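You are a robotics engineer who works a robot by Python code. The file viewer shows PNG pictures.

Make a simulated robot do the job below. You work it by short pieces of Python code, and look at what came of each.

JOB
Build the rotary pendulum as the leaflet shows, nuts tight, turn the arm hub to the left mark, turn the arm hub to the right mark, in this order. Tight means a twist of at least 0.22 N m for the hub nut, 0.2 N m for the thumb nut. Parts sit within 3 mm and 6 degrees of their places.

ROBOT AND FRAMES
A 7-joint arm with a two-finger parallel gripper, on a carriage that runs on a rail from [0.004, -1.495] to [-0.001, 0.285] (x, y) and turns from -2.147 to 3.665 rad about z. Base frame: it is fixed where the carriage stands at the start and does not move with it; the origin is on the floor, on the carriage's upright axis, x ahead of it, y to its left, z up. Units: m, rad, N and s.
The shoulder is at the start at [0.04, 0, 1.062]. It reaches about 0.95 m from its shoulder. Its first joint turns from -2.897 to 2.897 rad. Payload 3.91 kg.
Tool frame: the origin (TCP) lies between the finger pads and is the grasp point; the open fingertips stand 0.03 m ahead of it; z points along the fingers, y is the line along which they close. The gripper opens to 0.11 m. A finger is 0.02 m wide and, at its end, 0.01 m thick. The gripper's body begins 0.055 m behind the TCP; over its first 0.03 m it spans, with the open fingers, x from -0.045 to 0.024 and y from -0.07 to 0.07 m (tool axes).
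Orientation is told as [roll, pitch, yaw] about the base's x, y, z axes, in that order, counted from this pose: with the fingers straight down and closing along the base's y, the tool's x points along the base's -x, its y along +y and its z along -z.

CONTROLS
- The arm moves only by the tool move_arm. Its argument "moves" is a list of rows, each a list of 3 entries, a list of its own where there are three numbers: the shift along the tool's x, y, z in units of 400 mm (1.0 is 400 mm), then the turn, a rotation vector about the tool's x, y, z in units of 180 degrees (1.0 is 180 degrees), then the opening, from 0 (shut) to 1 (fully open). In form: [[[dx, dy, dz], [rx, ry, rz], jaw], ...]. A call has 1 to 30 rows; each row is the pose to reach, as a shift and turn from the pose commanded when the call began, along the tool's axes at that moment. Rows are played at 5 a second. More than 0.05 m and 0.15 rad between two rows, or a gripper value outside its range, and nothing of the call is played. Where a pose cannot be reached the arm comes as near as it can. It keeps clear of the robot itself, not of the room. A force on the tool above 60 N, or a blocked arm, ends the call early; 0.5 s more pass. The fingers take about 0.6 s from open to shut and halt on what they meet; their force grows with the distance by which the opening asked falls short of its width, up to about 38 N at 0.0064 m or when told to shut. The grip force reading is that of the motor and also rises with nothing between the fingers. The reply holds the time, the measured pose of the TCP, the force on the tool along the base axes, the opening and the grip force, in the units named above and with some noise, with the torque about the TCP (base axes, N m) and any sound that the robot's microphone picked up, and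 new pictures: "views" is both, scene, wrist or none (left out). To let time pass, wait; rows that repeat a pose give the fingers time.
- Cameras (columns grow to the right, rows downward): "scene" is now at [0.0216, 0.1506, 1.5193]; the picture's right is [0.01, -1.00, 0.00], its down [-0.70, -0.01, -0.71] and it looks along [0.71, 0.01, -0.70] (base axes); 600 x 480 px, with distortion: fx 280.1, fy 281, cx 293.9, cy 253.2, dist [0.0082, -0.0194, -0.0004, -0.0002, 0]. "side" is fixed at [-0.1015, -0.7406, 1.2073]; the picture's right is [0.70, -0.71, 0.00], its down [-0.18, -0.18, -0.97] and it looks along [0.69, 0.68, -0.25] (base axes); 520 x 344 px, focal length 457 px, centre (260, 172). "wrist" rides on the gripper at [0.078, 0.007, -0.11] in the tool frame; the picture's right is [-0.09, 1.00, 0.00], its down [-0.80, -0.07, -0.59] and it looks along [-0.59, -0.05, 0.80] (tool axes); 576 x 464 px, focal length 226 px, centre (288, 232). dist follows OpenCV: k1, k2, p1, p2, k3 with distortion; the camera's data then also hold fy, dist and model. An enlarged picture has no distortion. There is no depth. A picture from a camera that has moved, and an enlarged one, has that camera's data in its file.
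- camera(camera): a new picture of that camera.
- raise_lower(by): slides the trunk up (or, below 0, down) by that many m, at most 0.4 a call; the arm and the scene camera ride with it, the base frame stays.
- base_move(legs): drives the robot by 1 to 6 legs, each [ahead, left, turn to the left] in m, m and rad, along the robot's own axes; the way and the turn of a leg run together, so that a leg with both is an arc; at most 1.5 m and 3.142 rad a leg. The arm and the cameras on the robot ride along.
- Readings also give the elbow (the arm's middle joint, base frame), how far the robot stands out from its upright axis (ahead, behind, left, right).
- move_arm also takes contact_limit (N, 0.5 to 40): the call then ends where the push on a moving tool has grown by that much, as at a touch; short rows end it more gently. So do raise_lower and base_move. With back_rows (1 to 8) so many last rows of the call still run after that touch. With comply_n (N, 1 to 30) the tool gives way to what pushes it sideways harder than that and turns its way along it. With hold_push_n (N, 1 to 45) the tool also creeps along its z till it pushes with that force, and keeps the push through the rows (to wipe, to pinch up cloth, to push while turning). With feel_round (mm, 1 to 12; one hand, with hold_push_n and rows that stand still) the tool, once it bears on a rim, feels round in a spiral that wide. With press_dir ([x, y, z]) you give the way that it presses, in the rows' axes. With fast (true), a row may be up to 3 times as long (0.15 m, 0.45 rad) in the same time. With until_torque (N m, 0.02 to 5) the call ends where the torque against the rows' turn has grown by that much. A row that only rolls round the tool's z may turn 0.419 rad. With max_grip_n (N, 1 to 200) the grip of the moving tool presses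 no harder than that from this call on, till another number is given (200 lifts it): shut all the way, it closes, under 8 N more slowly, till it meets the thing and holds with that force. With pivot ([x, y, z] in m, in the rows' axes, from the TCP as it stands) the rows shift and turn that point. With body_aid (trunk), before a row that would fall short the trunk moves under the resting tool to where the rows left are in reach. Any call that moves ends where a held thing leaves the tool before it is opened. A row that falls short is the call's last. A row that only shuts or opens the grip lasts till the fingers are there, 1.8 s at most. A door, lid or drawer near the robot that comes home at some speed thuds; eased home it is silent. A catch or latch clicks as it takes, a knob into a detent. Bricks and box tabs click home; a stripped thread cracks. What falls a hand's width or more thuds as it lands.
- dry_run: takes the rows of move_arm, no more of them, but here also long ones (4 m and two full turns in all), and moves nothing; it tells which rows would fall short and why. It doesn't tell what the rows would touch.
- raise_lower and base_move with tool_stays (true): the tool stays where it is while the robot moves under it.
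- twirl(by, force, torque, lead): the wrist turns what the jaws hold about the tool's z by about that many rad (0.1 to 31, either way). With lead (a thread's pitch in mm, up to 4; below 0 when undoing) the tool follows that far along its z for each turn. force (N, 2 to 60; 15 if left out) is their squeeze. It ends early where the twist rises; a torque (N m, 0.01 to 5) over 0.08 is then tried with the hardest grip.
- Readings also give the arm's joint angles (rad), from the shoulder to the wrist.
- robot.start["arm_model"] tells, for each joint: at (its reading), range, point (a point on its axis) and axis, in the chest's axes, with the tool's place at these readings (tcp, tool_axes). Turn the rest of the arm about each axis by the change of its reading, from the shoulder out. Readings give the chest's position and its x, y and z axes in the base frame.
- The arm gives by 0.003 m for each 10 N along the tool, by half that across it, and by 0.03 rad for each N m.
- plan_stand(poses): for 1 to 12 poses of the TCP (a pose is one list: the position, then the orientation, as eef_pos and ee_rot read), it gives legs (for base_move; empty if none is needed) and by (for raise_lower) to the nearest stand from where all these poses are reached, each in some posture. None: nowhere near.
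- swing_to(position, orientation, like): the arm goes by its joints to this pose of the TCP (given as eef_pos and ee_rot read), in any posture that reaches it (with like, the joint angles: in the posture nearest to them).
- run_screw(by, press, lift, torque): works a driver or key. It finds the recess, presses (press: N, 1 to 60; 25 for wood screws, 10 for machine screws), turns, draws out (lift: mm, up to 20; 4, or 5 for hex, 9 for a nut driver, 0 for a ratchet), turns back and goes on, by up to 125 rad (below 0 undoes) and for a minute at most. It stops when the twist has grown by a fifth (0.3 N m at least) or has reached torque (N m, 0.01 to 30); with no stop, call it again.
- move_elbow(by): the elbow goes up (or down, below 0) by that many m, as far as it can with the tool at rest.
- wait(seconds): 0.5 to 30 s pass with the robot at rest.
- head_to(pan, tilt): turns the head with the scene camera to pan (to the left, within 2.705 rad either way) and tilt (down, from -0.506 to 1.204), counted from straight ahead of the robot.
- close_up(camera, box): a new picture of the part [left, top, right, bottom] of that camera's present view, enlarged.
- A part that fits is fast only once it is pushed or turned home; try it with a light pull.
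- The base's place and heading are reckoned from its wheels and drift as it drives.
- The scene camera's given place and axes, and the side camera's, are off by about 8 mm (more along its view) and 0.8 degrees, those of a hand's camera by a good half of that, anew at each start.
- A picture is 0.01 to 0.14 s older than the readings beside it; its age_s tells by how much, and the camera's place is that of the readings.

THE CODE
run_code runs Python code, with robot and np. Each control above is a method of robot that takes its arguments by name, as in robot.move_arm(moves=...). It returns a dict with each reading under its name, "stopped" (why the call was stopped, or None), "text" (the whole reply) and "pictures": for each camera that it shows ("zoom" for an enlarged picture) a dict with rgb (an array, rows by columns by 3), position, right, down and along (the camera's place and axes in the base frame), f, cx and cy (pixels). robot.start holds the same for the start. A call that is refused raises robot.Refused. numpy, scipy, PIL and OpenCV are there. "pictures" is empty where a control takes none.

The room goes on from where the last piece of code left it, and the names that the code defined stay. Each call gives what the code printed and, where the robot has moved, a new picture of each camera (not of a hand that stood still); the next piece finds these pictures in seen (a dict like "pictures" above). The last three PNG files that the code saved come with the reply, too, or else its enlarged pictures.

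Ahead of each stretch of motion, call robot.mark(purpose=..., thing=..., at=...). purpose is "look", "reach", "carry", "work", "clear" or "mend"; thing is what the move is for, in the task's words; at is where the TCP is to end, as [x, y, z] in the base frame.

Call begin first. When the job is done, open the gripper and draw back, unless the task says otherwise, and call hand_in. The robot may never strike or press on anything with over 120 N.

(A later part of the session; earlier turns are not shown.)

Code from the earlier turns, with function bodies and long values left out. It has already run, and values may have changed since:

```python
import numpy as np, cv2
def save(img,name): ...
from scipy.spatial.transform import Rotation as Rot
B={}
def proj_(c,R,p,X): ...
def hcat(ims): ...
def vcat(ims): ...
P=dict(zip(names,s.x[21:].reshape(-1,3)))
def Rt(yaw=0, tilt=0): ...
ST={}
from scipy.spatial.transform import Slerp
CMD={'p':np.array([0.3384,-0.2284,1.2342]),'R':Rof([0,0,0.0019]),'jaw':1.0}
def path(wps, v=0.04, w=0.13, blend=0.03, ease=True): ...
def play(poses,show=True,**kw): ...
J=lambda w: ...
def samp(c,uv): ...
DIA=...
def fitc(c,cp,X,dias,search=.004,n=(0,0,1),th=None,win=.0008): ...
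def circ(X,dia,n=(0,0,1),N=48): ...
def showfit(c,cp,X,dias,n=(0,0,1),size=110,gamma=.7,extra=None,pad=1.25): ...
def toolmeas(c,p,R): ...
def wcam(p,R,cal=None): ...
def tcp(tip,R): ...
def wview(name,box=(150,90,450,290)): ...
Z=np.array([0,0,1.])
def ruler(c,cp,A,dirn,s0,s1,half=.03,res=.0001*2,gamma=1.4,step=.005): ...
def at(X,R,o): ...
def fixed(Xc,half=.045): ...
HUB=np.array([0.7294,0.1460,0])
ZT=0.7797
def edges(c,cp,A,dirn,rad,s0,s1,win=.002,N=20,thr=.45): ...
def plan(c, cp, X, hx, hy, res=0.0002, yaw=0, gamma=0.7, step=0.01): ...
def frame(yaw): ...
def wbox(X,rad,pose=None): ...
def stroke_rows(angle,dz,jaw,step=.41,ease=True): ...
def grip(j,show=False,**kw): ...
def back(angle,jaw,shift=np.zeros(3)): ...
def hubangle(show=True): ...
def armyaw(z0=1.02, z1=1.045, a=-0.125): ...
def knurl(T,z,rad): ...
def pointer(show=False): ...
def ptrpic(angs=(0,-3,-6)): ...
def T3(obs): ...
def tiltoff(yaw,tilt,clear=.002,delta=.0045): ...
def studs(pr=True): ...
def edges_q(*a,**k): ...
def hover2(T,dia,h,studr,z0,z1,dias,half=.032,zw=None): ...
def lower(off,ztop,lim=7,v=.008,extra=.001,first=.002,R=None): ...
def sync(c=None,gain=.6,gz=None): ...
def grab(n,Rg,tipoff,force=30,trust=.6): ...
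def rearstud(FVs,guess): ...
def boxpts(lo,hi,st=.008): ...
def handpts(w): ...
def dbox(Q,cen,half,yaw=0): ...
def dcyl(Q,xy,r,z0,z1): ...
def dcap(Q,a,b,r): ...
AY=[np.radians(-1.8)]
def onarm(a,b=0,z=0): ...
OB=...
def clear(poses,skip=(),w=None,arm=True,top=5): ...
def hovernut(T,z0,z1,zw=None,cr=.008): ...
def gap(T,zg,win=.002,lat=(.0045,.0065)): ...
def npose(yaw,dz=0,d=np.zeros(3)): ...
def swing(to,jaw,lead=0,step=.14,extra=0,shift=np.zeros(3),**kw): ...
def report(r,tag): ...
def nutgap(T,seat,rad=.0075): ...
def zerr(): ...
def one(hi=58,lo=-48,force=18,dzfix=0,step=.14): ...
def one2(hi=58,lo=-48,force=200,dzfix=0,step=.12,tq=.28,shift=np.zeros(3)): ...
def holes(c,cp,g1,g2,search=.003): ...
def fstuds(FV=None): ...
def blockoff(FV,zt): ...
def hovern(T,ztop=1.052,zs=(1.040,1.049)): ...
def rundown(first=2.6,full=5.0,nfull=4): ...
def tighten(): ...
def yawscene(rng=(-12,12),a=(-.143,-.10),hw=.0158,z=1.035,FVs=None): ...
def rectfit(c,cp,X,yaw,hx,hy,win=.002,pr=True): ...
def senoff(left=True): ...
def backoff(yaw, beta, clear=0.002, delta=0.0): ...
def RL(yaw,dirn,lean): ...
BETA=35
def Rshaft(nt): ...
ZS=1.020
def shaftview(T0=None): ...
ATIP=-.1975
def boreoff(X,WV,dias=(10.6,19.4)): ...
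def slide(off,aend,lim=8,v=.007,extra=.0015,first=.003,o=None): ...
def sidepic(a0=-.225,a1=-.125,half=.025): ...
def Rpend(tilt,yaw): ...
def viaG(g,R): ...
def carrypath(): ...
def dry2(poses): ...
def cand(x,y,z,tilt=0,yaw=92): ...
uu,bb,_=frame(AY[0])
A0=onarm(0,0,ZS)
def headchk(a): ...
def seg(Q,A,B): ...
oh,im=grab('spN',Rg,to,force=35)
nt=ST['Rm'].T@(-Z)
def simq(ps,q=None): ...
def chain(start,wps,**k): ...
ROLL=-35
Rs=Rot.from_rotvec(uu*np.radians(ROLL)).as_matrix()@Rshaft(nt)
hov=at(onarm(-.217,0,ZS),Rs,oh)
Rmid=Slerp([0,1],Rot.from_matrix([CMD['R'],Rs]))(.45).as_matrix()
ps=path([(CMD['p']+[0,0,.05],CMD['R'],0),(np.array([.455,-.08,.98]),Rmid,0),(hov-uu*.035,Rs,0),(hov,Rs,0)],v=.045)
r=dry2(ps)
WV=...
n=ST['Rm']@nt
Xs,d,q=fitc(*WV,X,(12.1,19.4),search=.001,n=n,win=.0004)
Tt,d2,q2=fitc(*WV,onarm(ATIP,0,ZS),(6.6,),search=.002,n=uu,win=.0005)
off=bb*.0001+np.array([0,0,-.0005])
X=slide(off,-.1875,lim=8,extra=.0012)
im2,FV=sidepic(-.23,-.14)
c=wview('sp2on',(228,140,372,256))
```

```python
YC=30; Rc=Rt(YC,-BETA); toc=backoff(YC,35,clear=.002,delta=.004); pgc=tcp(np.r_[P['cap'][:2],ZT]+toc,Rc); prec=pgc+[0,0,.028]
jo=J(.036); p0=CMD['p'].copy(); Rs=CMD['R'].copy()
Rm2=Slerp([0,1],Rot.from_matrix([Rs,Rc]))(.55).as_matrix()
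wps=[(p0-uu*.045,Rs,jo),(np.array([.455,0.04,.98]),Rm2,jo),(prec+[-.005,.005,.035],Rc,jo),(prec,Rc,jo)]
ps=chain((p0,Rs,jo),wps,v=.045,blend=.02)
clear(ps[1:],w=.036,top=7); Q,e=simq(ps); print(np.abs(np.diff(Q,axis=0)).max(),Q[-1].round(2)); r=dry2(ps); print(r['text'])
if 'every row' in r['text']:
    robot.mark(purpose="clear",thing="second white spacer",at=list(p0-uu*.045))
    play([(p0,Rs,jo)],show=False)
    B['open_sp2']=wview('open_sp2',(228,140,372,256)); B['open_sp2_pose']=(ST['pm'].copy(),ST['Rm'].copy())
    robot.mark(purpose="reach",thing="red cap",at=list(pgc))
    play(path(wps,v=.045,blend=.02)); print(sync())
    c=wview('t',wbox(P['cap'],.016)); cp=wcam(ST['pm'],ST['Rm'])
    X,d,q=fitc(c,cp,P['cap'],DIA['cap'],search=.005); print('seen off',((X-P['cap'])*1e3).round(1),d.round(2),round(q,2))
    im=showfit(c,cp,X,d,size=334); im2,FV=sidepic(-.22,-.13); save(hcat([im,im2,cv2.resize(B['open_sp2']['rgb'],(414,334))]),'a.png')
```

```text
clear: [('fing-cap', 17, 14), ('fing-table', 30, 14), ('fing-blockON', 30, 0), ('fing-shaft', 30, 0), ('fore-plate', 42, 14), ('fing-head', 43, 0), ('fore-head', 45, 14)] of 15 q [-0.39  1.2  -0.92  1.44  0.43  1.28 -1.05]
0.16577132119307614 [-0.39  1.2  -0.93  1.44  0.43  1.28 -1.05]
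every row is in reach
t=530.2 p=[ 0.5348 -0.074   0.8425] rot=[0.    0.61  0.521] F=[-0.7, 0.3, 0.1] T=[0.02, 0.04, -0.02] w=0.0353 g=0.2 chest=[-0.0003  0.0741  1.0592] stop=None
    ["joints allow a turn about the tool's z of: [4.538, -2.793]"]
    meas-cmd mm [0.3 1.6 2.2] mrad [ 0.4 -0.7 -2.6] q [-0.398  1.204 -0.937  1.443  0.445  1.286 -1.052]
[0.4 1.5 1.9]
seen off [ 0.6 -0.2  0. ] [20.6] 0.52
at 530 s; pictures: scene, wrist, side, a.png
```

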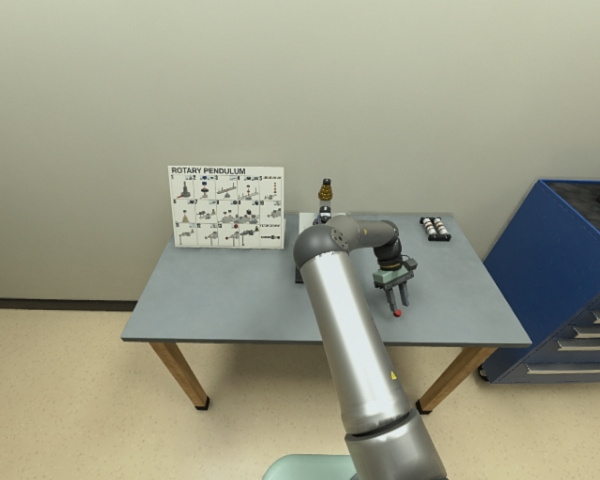

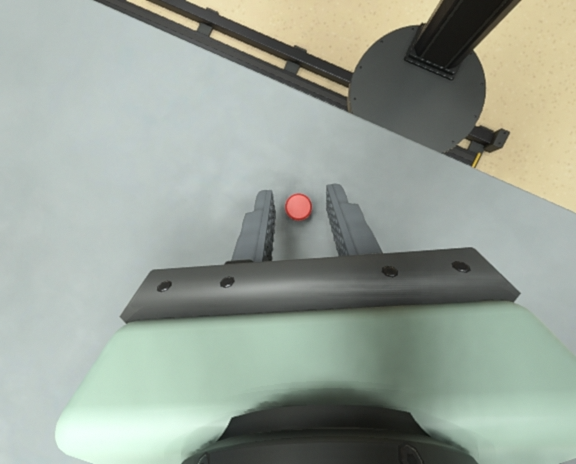

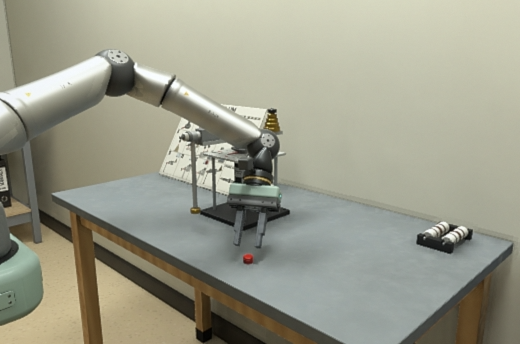

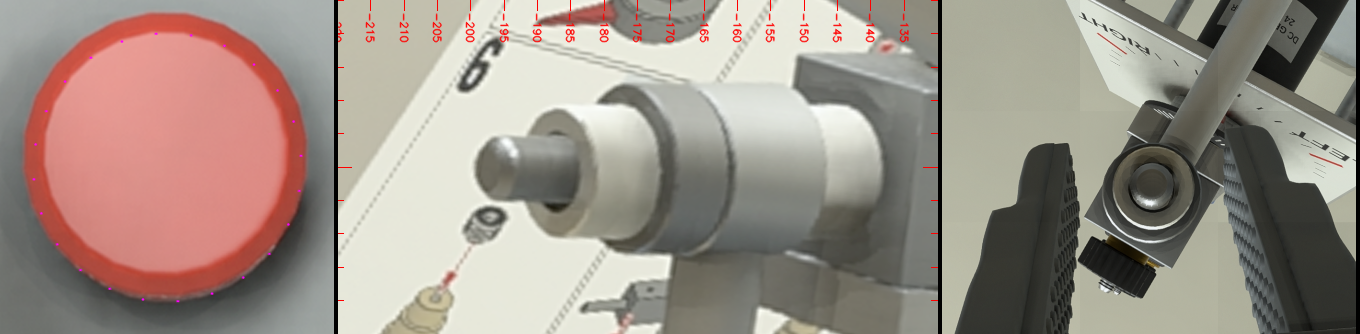

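```python
c2=B['open_sp2']; cp2=wcam(*B['open_sp2_pose'])
Tt,d2,q2=fitc(c2,cp2,onarm(ATIP,-.0014,ZS),(6.9,),search=.002,n=uu,win=.0005); print('tip',frame(AY[0])@(Tt-onarm(ATIP,0,ZS))*1e3,d2,q2)
Hh,d3,q3=fitc(c2,cp2,onarm(-.1775,-.0014,ZS),(25.6,),search=.002,n=uu,win=.0006); print('head',frame(AY[0])@(Hh-onarm(-.1775,0,ZS))*1e3,d3,q3)
edges(*FV[0],A0,uu,.0049,-.196,-.189,win=.002); edges(*FV[0],A0,uu,.013,-.175,-.157,win=.002)
DIA['cap']=(18.8,)
X,d,q=fitc(c,cp,P['cap'],DIA['cap'],search=.003,win=.0006); print('seen off',((X-P['cap'])*1e3).round(1),d.round(2),round(q,2))
save(hcat([showfit(c,cp,X,d,size=334),showfit(c2,cp2,Hh,d3,n=uu,size=334,extra=circ(Tt,d2[0],uu,16))]),'a.png')
```

```text
tip [ 0.     -1.5743 -0.7019] [6.9905] 0.9230769230769231
head [ 0.     -1.508  -0.3379] [25.5125] 0.714107365792759
   right= [-0.02 -0.19 -0.98] left edge 0.21 (0.010) right edge 0.23 (0.032)
   right= [-0.02 -0.19 -0.98] left edge 0.33 (0.005) right edge -0.34 (0.005)
seen off [-0.4 -0.8  0. ] [18.5] 1.0
at 530 s; pictures: a.png
```

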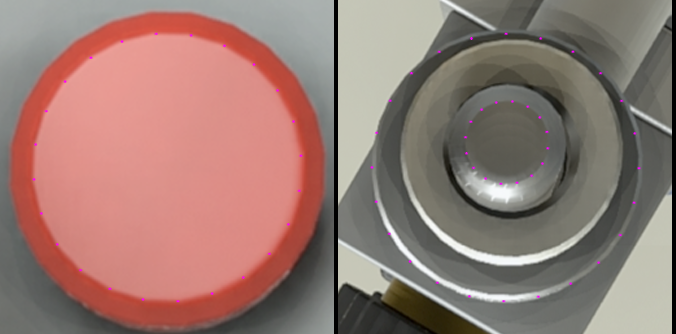

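```python
AY[0]=np.radians(-4.45); uu,bb,_=frame(AY[0]); u=uu; ZS=1.0197; A0=onarm(0,0,ZS)
P['cap']=X.copy(); DIA['cap']=(18.6,)
oh,im=grab('cap',Rc,toc,force=38); nt=ST['Rm'].T@(-Z); print(oh,nt); save(im,'a.png')
```

```text
[0.1 0.2 0.3]
seen off [0.  0.1 0. ] [18.53] 1.0
[ 1.  -0.9 -1.3]
t=532.0 p=[ 0.5357 -0.0762  0.8118] rot=[0.    0.61  0.519] F=[-0.4, 0.8, 0.1] T=[0.02, 0.01, -0.02] w=0.0209 g=37.9 chest=[-0.0002  0.074   1.0592] stop=None
    ['mean force: [-0.15, 0.02, 0.06]', "joints allow a turn about the tool's z of: [4.363, -2.793]"]
    meas-cmd mm [1.  0.6 0.3] mrad [ 0.4 -0.8 -4.6] q [-0.375  1.25  -0.902  1.428  0.459  1.248 -1.037]
[ 0.2  1.  -0.1]
in hand [ 0.4   0.05 22.16] dia [18.61] q 0.95 at [ 0.5235 -0.0828  0.7935]
[0.0004 0.0001 0.0222] [-0.5719 -0.0011  0.8203]
at 532 s; pictures: scene, wrist, side, a.png
```

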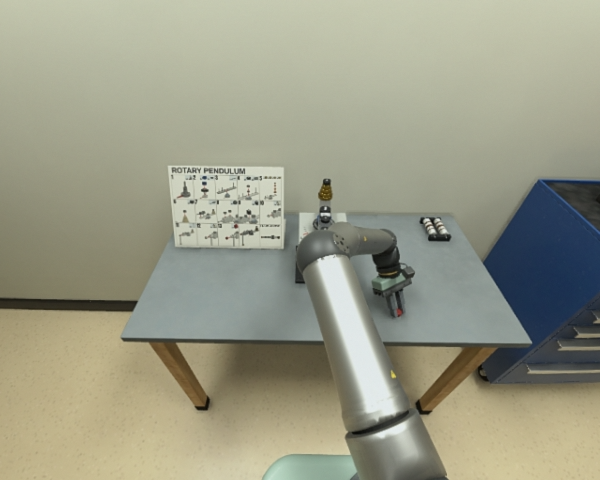

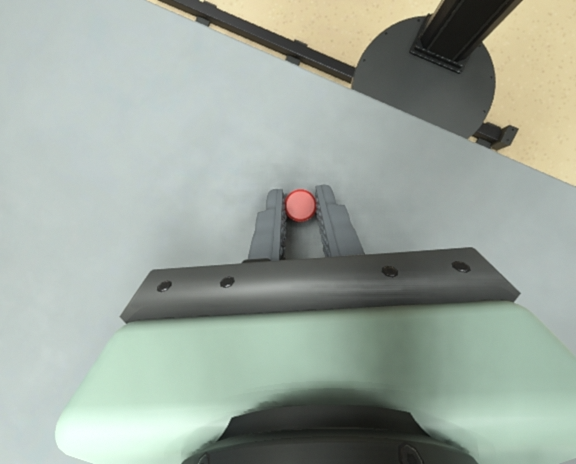

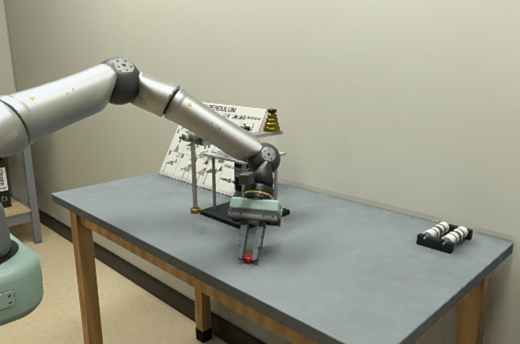

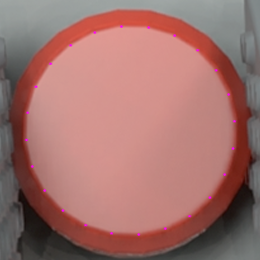

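```python
Rs=Rot.from_rotvec(uu*np.radians(ROLL)).as_matrix()@Rshaft(nt)
hov=at(onarm(-.219,0,ZS),Rs,oh)-np.array([.001,.0008,0])
Rmid=Slerp([0,1],Rot.from_matrix([CMD['R'],Rs]))(.45).as_matrix()
OB.pop('cap',None); OB['sp2']=lambda Q: seg(Q,onarm(-.178,0,ZS),onarm(-.18,0,ZS))-.0105
ps=path([(CMD['p']+[-.008,0,.05],CMD['R'],0),(np.array([.455,0.04,.98]),Rmid,0),(hov-uu*.035,Rs,0),(hov,Rs,0)],v=.045)
clear(ps[2:],w=.022,top=6); Q,e=simq(ps); print(np.abs(np.diff(Q,axis=0)).max(),Q[-1].round(2)); r=dry2(ps); print(r['text'])
if 'every row' in r['text']:
    robot.mark(purpose="carry",thing="red cap",at=list(hov+uu*.018))
    play(ps); print(sync())
    X,FV,WV=shaftview(); n=ST['Rm']@nt
    Xs,d,q=fitc(*WV,X,(18.6,),search=.001,n=n,win=.0005); print('cap',((Xs-X)*1e3).round(2),d,q,np.degrees(frame(AY[0])@n)[1:].round(2))
    im=showfit(*WV,Xs,np.array([30.]),n=n,size=500,extra=np.vstack([circ(onarm(-.1775,0,ZS),25.6,uu,40),circ(Xs,18.6,n,20)]))
    im2,FV=sidepic(-.24,-.15); save(hcat([im,im2]),'a.png')
```

```text
clear: [('fing-shaft', 12, 13), ('fing-blockON', 12, 13), ('fing-sp2', 19, 13), ('fing-head', 23, 13), ('fing-rod', 40, 13), ('fing-sp1', 48, 13)] of 14 q [-1.71  0.85 -1.44  2.38  0.9  -0.09 -0.53]
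0.17240156682845376 [-1.71  0.85 -1.44  2.38  0.89 -0.09 -0.52]
every row is in reach
t=535.7 p=[0.4927 0.1715 1.0316] rot=[-0.882 -0.736  0.61 ] F=[-0.7, 0.2, -0.4] T=[-0.02, 0.0, 0.02] w=0.0209 g=38.6 chest=[-0.0005  0.074   1.0589] stop=None
    ["joints allow a turn about the tool's z of: [4.189, -4.887]"]
    meas-cmd mm [-0.   0.5  1.2] mrad [1.8 1.7 1. ] q [-1.703  0.845 -1.447  2.377  0.853 -0.086 -0.487]
[0.3 0.1 0.8]
by readings [-219.75   -0.77    0.46]
cap [-0.01 -0.1  -0.02] [19.1105] 0.8351648351648352 [ 0.09 -0.1 ]
at 536 s; pictures: scene, wrist, side, a.png
```

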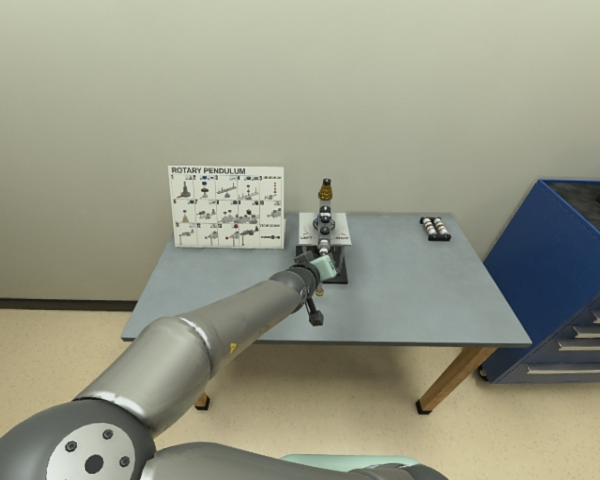

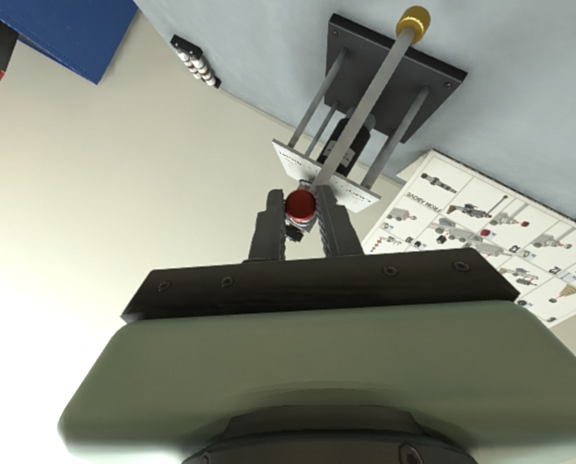

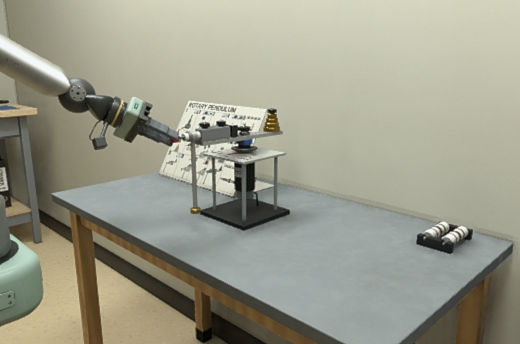

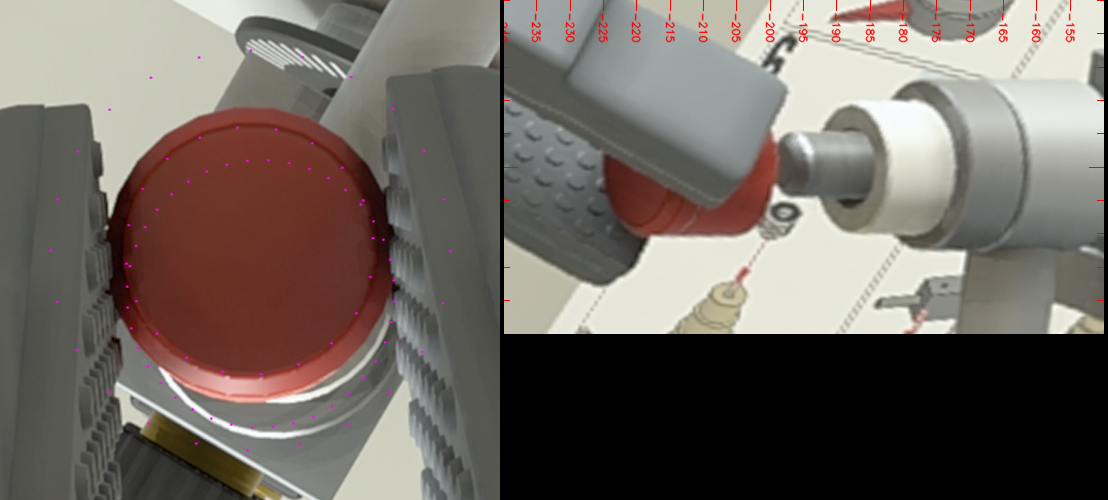

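```python
def rimfit(c,cp,a,dia,angs):
    best=[]
    dn=np.array(c['down']); dn=dn-uu*(dn@uu); dn/=np.linalg.norm(dn); rt=np.cross(dn,uu)
    for db in np.arange(-.003,.003,.0001):
        for dz in np.arange(-.003,.003,.0001):
            Q=onarm(a,db,ZS+dz)+dia/2000*(np.cos(angs)[:,None]*dn+np.sin(angs)[:,None]*rt)
            I=samp(c,proj_(c,*cp,Q)[None]).mean(); best.append((I,db,dz))
    return max(best),rt
angs=np.radians(np.linspace(-50,50,40))
for dia in (25.0,25.3,25.6):
    print(dia,'now',np.round(rimfit(*WV,-.1775,dia,angs)[0],4),'ref',np.round(rimfit(c2,cp2,-.1775,dia,angs)[0],4))
print('cap',frame(AY[0])@(Xs-onarm(0,0,ZS))*1e3, 'ref head',frame(AY[0])@(Hh-onarm(0,0,ZS))*1e3,'ref tip',frame(AY[0])@(Tt-onarm(0,0,ZS))*1e3)
```

```text
25.0 now [0.8407 0.0019 0.0001] ref [ 0.8326 -0.     -0.0001]
25.3 now [ 0.838   0.0018 -0.    ] ref [ 0.8317 -0.0001 -0.0003]
25.6 now [ 0.8386  0.0018 -0.0002] ref [ 0.831  -0.0002 -0.0004]
cap [-219.7548   -0.8689    0.4431] ref head [-177.5064   -0.1139   -0.0379] ref tip [-197.5063   -0.0231   -0.4019]
at 536 s; pictures: none, as the robot has not moved
```

```python
ps_=[]
for k in range(4):
    c0=robot.camera(camera="wrist"); ps_.append(toolmeas(c0["pictures"]["wrist"],ST['p'],ST['R'])[0])
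print((np.array(ps_)-ST['pm'])*1e3, ST['p']-ST['pm'])
FV=fixed(onarm(-.185,0,ZS),half=.05)
edges(*FV[1],A0,uu,.013,-.175,-.157,win=.003)
edges(*FV[1],A0,uu,.010,-.186,-.179,win=.003)
save(ruler(*FV[1],A0,uu,-.24,-.13,half=.03,res=.0002),'a.png')
```

```text
[[0.1285 0.0345 0.3335]
 [0.1285 0.0345 0.3335]
 [0.1285 0.0345 0.3335]
 [0.1285 0.0345 0.3335]] [-0.0002  0.0005  0.0007]
   right= [-0.08 -1.    0.05] left edge -0.48 (0.020) right edge 3.00 (0.016)
   right= [-0.08 -1.    0.05] left edge -0.78 (0.053) right edge -0.53 (0.054)
at 536 s; pictures: a.png
```

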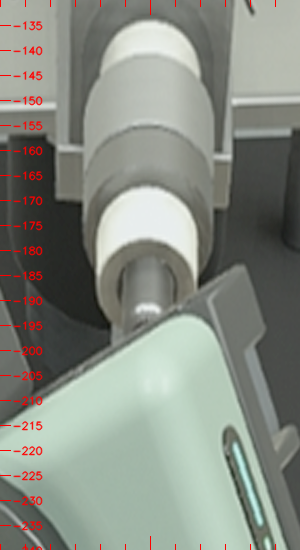

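```python
p0=CMD['p'].copy(); R=CMD['R']; off=bb*-.0025+np.array([0,0,.0005])
play([(p0-off*.7+uu*.002,R,0.),(p0-off+uu*.005,R,0.)],contact_limit=8); print(sync())
def capchk():
    X,FV,WV=shaftview(); n=ST['Rm']@nt
    Xs,d,q=fitc(*WV,X,(19.0,),search=.001,n=n,win=.0005)
    (I,db,dz),_=rimfit(*WV,-.1775,25.3,angs); o=frame(AY[0])@(Xs-onarm(0,db+.0001,ZS+dz+.0002))
    print('cap fit',d,q,'rim',round(I,2),round(db*1e3,2),round(dz*1e3,2),'offset',(o*1e3).round(2),'axis',np.degrees(frame(AY[0])@n)[1:].round(2))
    im=showfit(*WV,Xs,np.array([30.]),n=n,size=400,extra=np.vstack([circ(onarm(-.1775,db,ZS+dz),25.3,uu,40),circ(Xs,19,n,20)]))
    im2,FV=sidepic(-.24,-.15); save(hcat([im,im2]),'a.png'); return o
o=capchk()
```

```text
t=536.6 p=[0.4985 0.1723 1.0303] rot=[-0.882 -0.736  0.609] F=[0.6, 0.0, 0.4] T=[-0.02, 0.0, 0.0] w=0.0209 g=37.7 chest=[-0.0003  0.074   1.0589] stop=None
    ["joints allow a turn about the tool's z of: [4.189, -4.887]"]
    meas-cmd mm [ 0.4 -0.8 -0.1] mrad [ 1.8  1.7 -0. ] q [-1.689  0.855 -1.438  2.361  0.857 -0.079 -0.483]
[ 0.7 -1.4 -0.7]
by readings [-214.27    0.87   -0.48]
cap fit [19.1133] 0.8351648351648352 rim 0.84 0.5 0.2 offset [-214.27    0.15   -0.9 ] axis [-0.02 -0.11]
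at 537 s; pictures: scene, wrist, side, a.png
```

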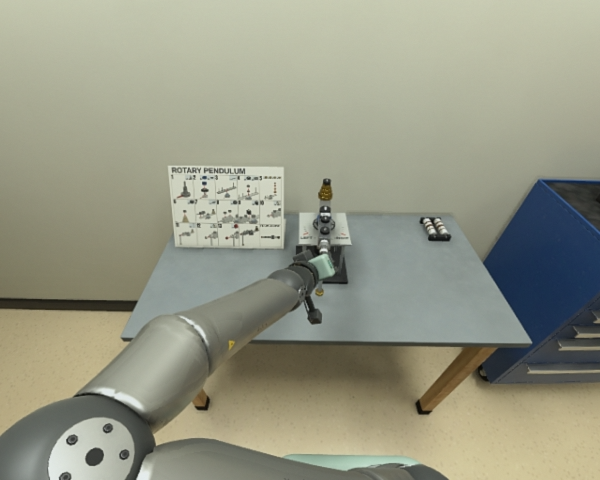

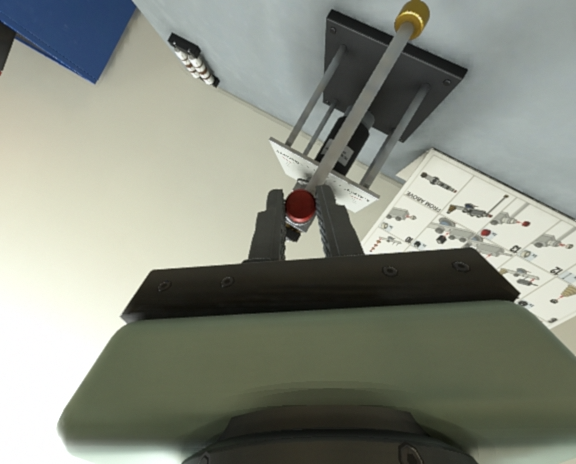

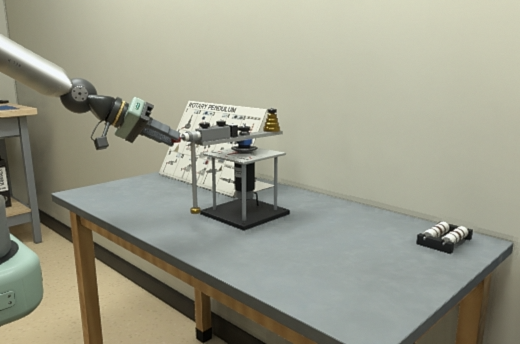

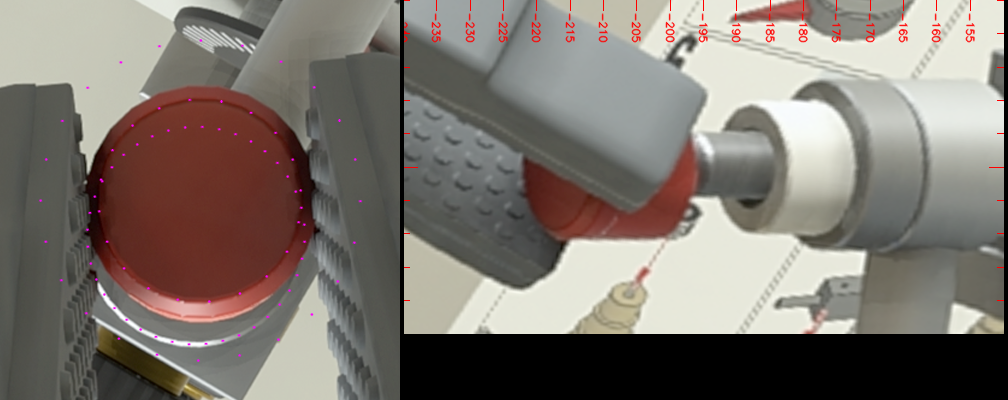

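```python
robot.mark(purpose="carry",thing="red cap",at=list(CMD['p']+uu*.013))
X=slide(np.array([0,0,-.0005])+bb*-.0002,-.2015,lim=15,v=.003,extra=.0035,first=.002)
im2,FV=sidepic(-.23,-.14); c=wview('capon',(252,165,348,243)); save(hcat([im2,cv2.resize(c['rgb'],(414,334))]),'a.png')
```

```text
t=538.0 p=[0.512  0.1706 1.0304] rot=[-0.881 -0.732  0.605] F=[-7.5, -0.9, 0.4] T=[-0.01, 0.01, -0.07] w=0.0209 g=38.0 chest=[-0.0005  0.0735  1.0606] stop=None
    ["joints allow a turn about the tool's z of: [4.189, -4.887]"]
    meas-cmd mm [-2.8 -0.6 -0.1] mrad [ 0.2  5.4 -3.3] q [-1.637  0.855 -1.414  2.323  0.846 -0.073 -0.485]
[-2.3 -0.1  0.6]
part at [-200.      0.82    0.5 ]
at 538 s; pictures: scene, wrist, side, a.png
```

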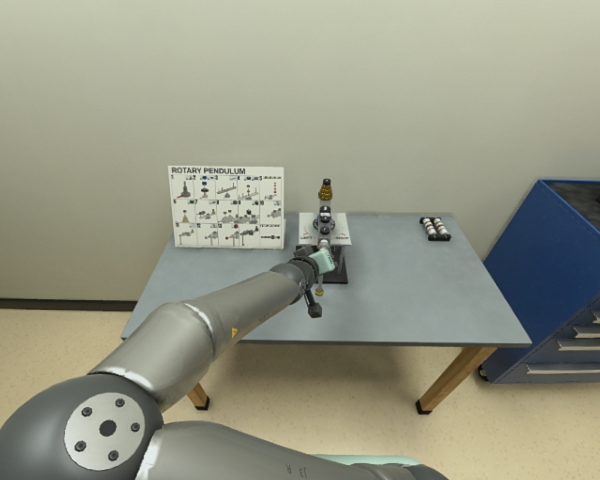

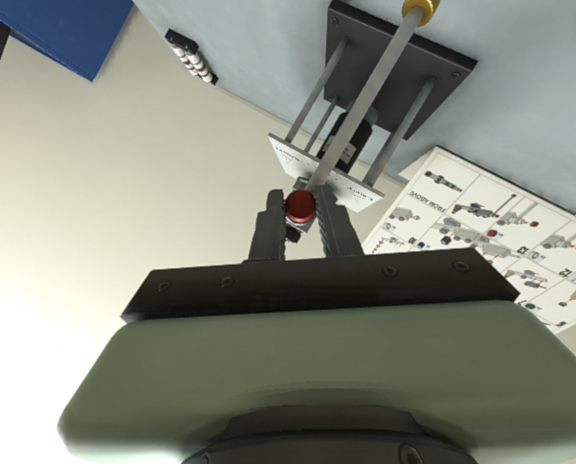

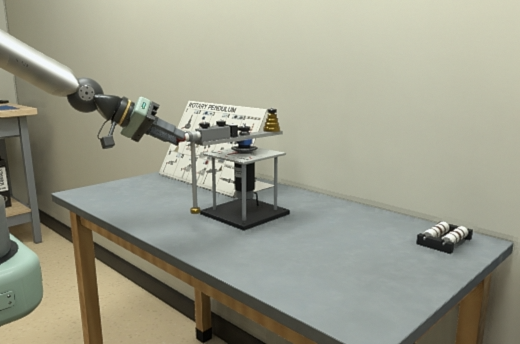

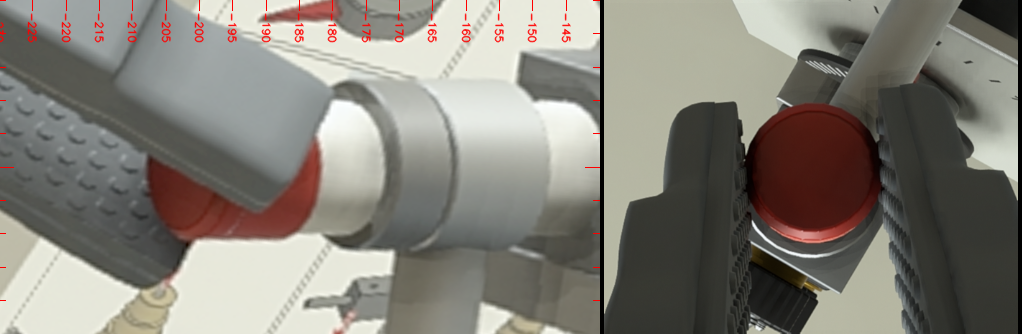

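```python
p0=CMD['p'].copy(); R=CMD['R']
robot.mark(purpose="work",thing="red cap",at=list(p0+uu*.001))
r=play([(p0+uu*.001*k,R,0.) for k in (1,2,3,4)],contact_limit=11)
im2,FV=sidepic(-.23,-.14); c=wview('capon',(252,165,348,243)); save(hcat([im2,cv2.resize(c['rgb'],(414,334))]),'a.png')
```

```text
t=539.0 p=[0.5118 0.1708 1.0301] rot=[-0.881 -0.734  0.602] F=[-16.1, 2.5, 1.1] T=[-0.02, 0.0, -0.11] w=0.0209 g=38.7 chest=[-0.0005  0.0753  1.0601] stop=None
    ["joints allow a turn about the tool's z of: [4.189, -4.887]", 'heard: snap']
    meas-cmd mm [-5.  -0.  -0.9] mrad [ 1.3  3.8 -6.3] q [-1.637  0.862 -1.415  2.32   0.848 -0.065 -0.483]
at 539 s; pictures: scene, wrist, side, a.png
```

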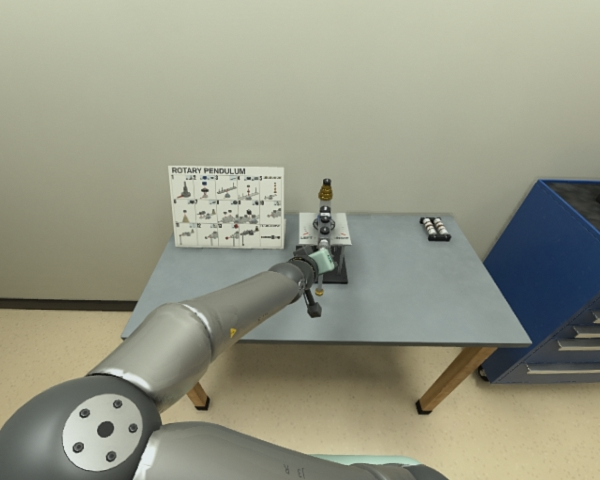

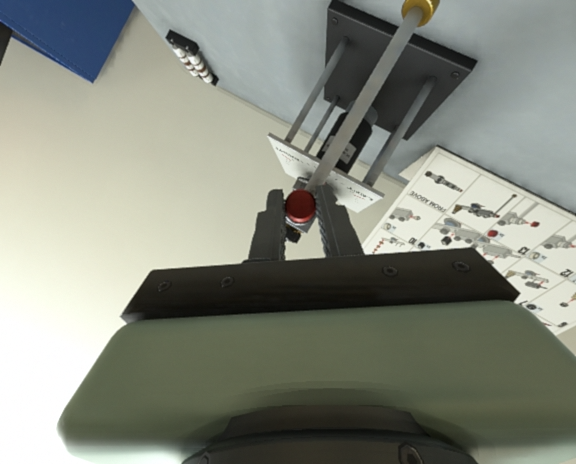

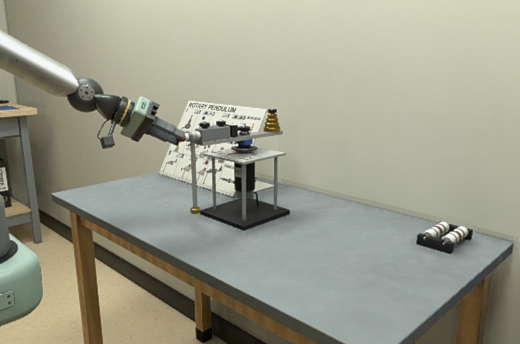

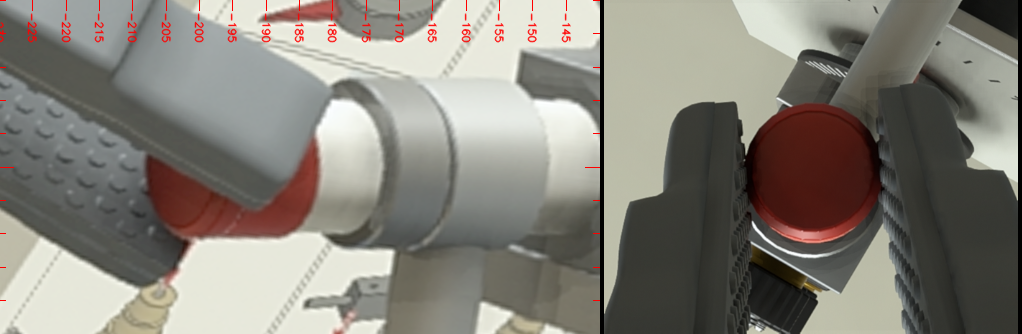

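```python
FV=fixed(np.r_[HUB[:2]+[-.03,0],.956],half=.085)
def polar(c,cp,z,a0=-85,a1=85,r0=.04,r1=.085,k=6,res=.00015):
    an=np.radians(np.arange(a0,a1,1/k)); rr=np.arange(r0,r1,res)
    Q=np.stack([HUB[0]-rr[:,None]*np.cos(an),HUB[1]-rr[:,None]*np.sin(an),np.full((len(rr),len(an)),z)],-1)
    uv=proj_(c,*cp,Q.reshape(-1,3)).reshape(len(rr),len(an),2).astype(np.float32)
    im=cv2.remap(np.ascontiguousarray(c['rgb']),uv[...,0],uv[...,1],cv2.INTER_CUBIC)
    for a in range(int(np.ceil(a0/5)*5),int(a1),5):
        x=int((a-a0)*k); cv2.line(im,(x,0),(x,8),(0,0,255),1)
        if a%10==0: cv2.putText(im,str(a),(x-10,20),0,.4,(0,0,255),1)
    return im
save(vcat([polar(*FV[1],.956),polar(*FV[0],.956)]),'a.png'); save(FV[1][0]['rgb'],'b.png')
```

```text
at 539 s; pictures: a.png, b.png
```

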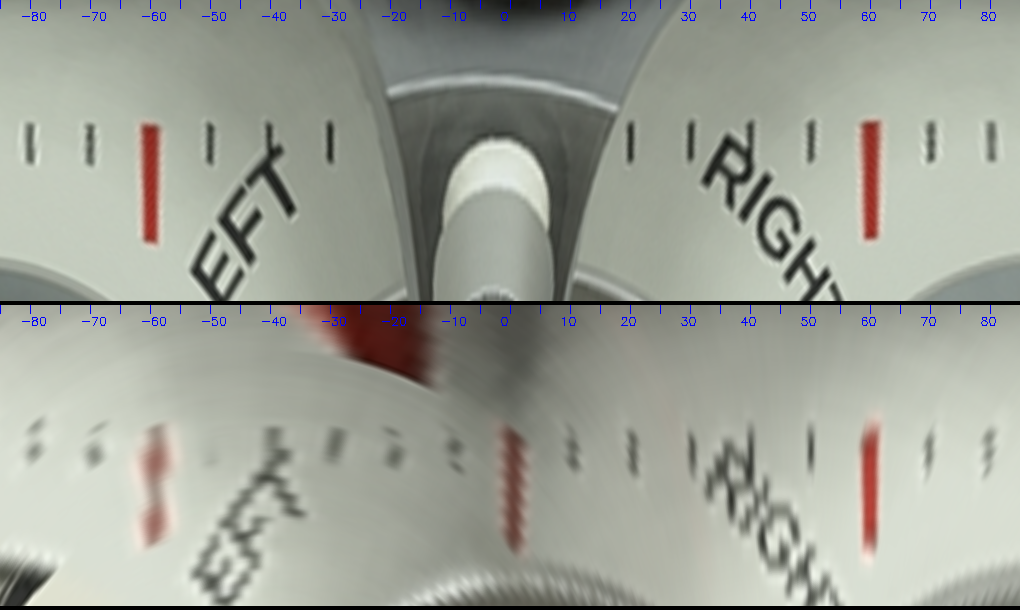

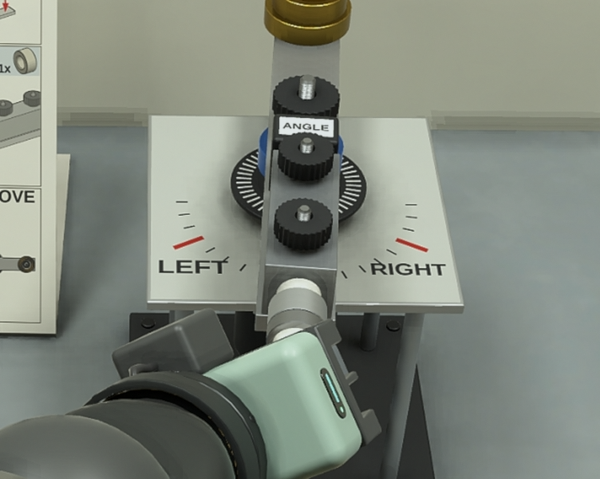

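```python
OB['capON']=lambda Q: seg(Q,onarm(-.190,0,ZS),onarm(-.193,0,ZS))-.012
WF=.050; AF=-.100; ZF=.993+.03; jf=J(WF)
def fork(psi,b=0.,dz=0.):
    ex,ey,_=frame(np.radians(psi)); return HUB+AF*ex+b*ey+[0,0,ZF+dz], Rt(psi,0)
psi0=np.degrees(AY[0]); pf,Rf0=fork(psi0)
p0=ST['p'].copy(); Rs=CMD['R'].copy()
Rm1=Slerp([0,1],Rot.from_matrix([Rs,Rf0]))
wps=[(p0-Rs[:,2]*.035,Rs,jf),(np.array([.53,.175,1.125]),Rm1(.55).as_matrix(),J(.056)),(pf+[-.012,0,.085],Rf0,J(.056)),(pf+[0,0,.05],Rf0,J(.056))]
ps=chain((p0,Rs,jf),wps,v=.04,blend=.025); ps2=chain(ps[-1],[(pf,Rf0,jf)],v=.015)
clear(ps,w=WF,top=8); clear(ps2,w=WF,top=8)
def arc(a,b_,ba,bb_,n):
    out=[]
    for k in range(1,n+1):
        s=(1-np.cos(np.pi*k/n))/2; s2=min(1,k/3); out.append((*fork(a+(b_-a)*s,ba+(bb_-ba)*s2),jf))
    return out
a1=arc(psi0,-62.5,0,.007,14); a2=arc(-62.5,62.5,0,-.007,26)
Q,e=simq(ps+ps2+a1+a2); print(e,np.abs(np.diff(Q,axis=0)).max(),Q[len(ps)+len(ps2)].round(2),Q[-27].round(2),Q[-1].round(2))
print(dry2(ps+ps2+a1+a2)['text'])
clear(ps+ps2+a1+a2,skip=[k for k in OB if k not in('leaflet','plate','table','rollers','hub')],w=WF,top=5)
```

```text
clear: [('fing-blockON', 12, 11), ('fing-nutF1', 15, 10), ('fing-nutF2', 16, 11), ('fing-capON', 18, 0), ('fing-fstuds', 24, 10), ('fing-shaft', 25, 0), ('fing-sp2', 27, 0), ('fing-head', 30, 0)] of 12 q [-0.77  0.9  -1.23  1.3   0.84  1.48 -0.3 ]
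clear: [('fing-bar', 7, 3), ('fing-blockON', 9, 1), ('fing-nutF2', 16, 1), ('fing-nutF1', 16, 1), ('body-fstuds', 25, 4), ('fing-fstuds', 26, 1), ('body-nutF2', 29, 4), ('body-nutF1', 29, 4)] of 5 q [-0.76  0.91 -1.13  1.38  0.82  1.35 -0.31]
3.1107289470507477e-06 0.19941154976517886 [-0.78  0.95 -1.19  1.38  0.88  1.39 -0.34] [-0.71  1.15 -1.27  0.96  1.05  1.58  0.9 ] [-0.4   0.95 -0.92  1.09  0.72  1.4  -1.5 ]
every row is in reach
clear: [('fing-plate', 36, 19), ('fing-hub', 60, 45), ('body-hub', 64, 31), ('wrist-hub', 106, 16), ('body-plate', 121, 16)] of 57 q [-0.4   0.95 -0.92  1.09  0.72  1.4  -1.5 ]
at 539 s; pictures: scene, wrist, side
```

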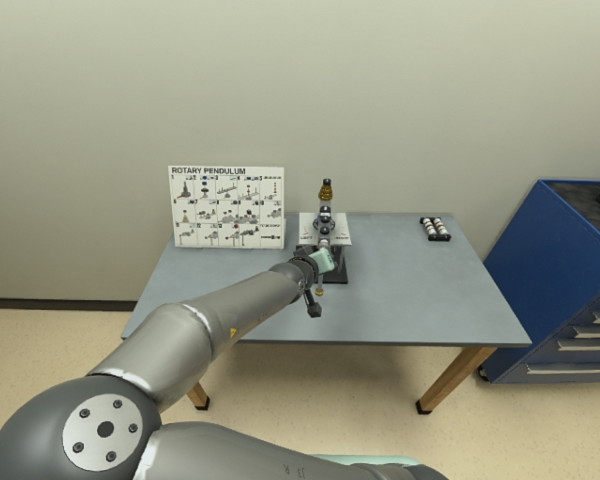

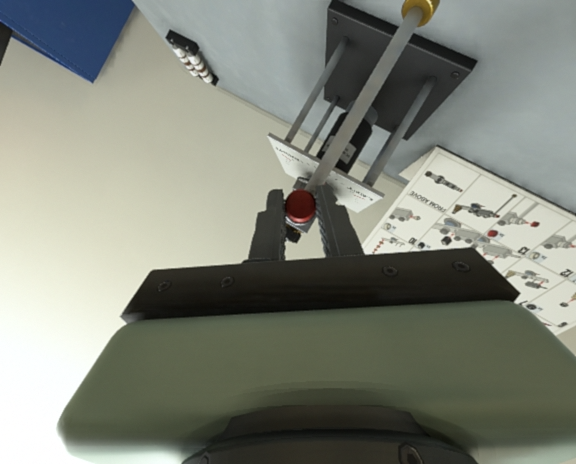

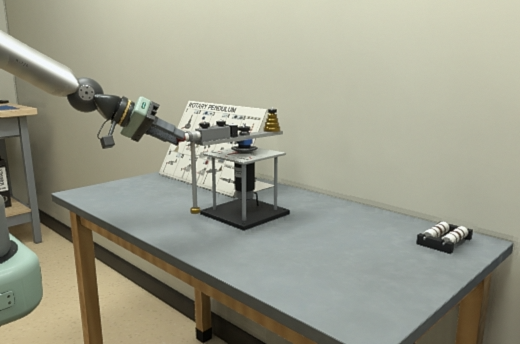

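```python
CMD['p']=CMD['p']+uu*.0018
robot.mark(purpose="clear",thing="red cap",at=list(p0-Rs[:,2]*.035))
play([(p0,Rs,0.),(p0,Rs,jf)])
robot.mark(purpose="reach",thing="arm",at=list(pf))
play(path(wps,v=.04,blend=.025)); print(sync())
im2,FV=sidepic(-.22,-.13); c=wview('over',(168,110,432,322)); cp=wcam(ST['pm'],ST['Rm'])
save(im2,'a.png'); save(plan(c,cp,onarm(-.11,0,1.035),.07,.04,yaw=AY[0]),'b.png'); print(frame(AY[0])@(ST['pm']-pf)*1e3)
```

```text
t=539.7 p=[0.512  0.1693 1.0295] rot=[-0.883 -0.732  0.608] F=[-0.9, -0.4, 0.2] T=[0.0, -0.03, 0.0] w=0.0499 g=0.0 chest=[0.0004 0.0744 1.0606] stop=None
    ["joints allow a turn about the tool's z of: [4.189, -4.887]"]
    meas-cmd mm [ 0.2 -1.5 -0.6] mrad [-1.1  4.6 -1.7] q [-1.639  0.845 -1.41   2.33   0.84  -0.084 -0.485]
t=542.6 p=[0.6296 0.1551 1.0695] rot=[ 0.     0.002 -0.076] F=[0.4, 0.1, -0.5] T=[0.02, 0.02, 0.01] w=0.055 g=0.1 chest=[-0.0004  0.0738  1.061 ] stop=None
    ["joints allow a turn about the tool's z of: [3.491, -2.967]"]
    meas-cmd mm [-0.1  1.3 -3.5] mrad [0.2 2.  1.7] q [-0.775  0.915 -1.243  1.314  0.852  1.482 -0.312]
[-0.6  1.1 -3.4]
[-0.5406  0.8735 47.106 ]
at 543 s; pictures: scene, wrist, side, a.png, b.png
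```

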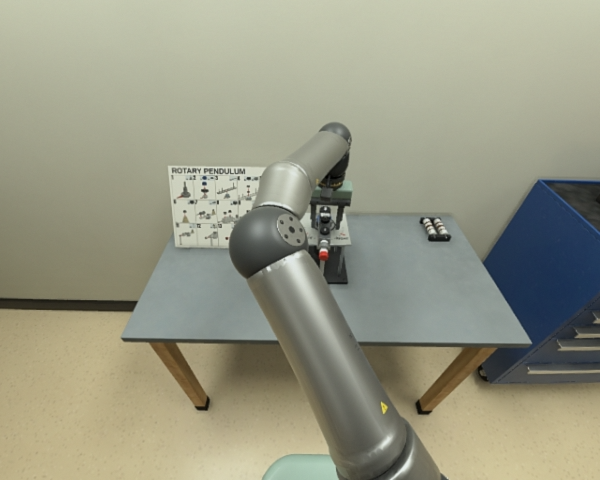

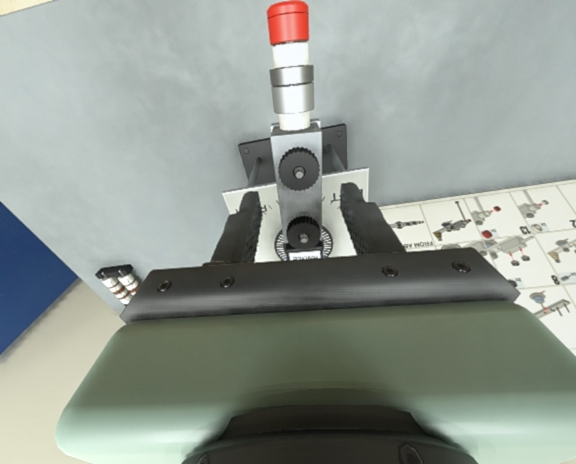

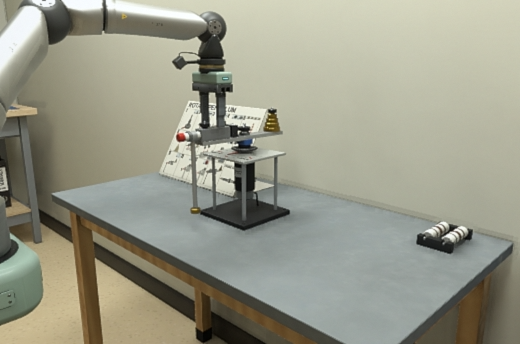

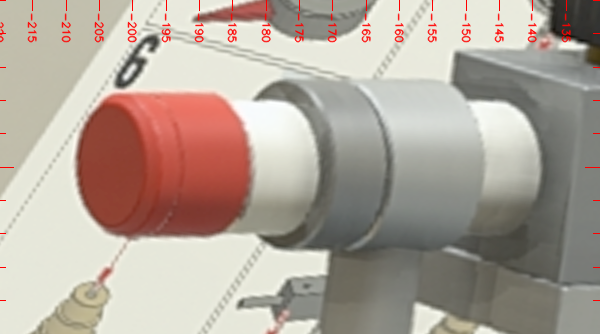

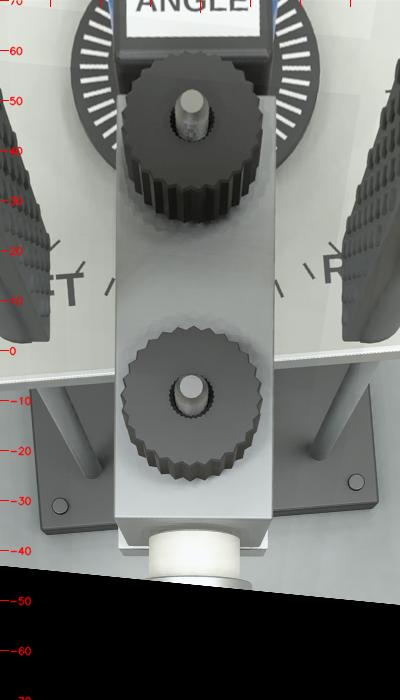

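```python
psi0=-5.0; pf,Rf0=fork(psi0)
play(path([(pf,Rf0,jf)],v=.018),show=False); print(sync())
robot.mark(purpose="work",thing="arm hub to the left mark",at=list(fork(-62.5,.007)[0]))
a1=arc(psi0,-62.0,0,.007,16)
r=play(a1,contact_limit=18)
def dial():
    FV=fixed(np.r_[HUB[:2]+[-.03,0],.956],half=.085)
    save(vcat([polar(*FV[1],.959,r0=.035,r1=.08),polar(*FV[0],.959,r0=.035,r1=.08)]),'a.png'); save(hcat([FV[1][0]['rgb'],FV[0][0]['rgb']]),'b.png'); return FV
FV=dial()
```

```text
[0.7 0.  1.3]
t=548.9 p=[0.6882 0.2367 1.0238] rot=[-0.01   0.    -1.082] F=[-2.6, -2.2, 0.7] T=[-0.06, 0.09, 0.02] w=0.0504 g=2.1 chest=[-0.0002  0.0736  1.0608] stop=None
    ["joints allow a turn about the tool's z of: [2.094, -4.189]"]
    meas-cmd mm [-0.4 -0.9  0.8] mrad [-4.7  8.8  0.1] q [-0.707  1.152 -1.281  0.967  1.063  1.593  0.881]
at 549 s; pictures: scene, wrist, side, a.png, b.png
```

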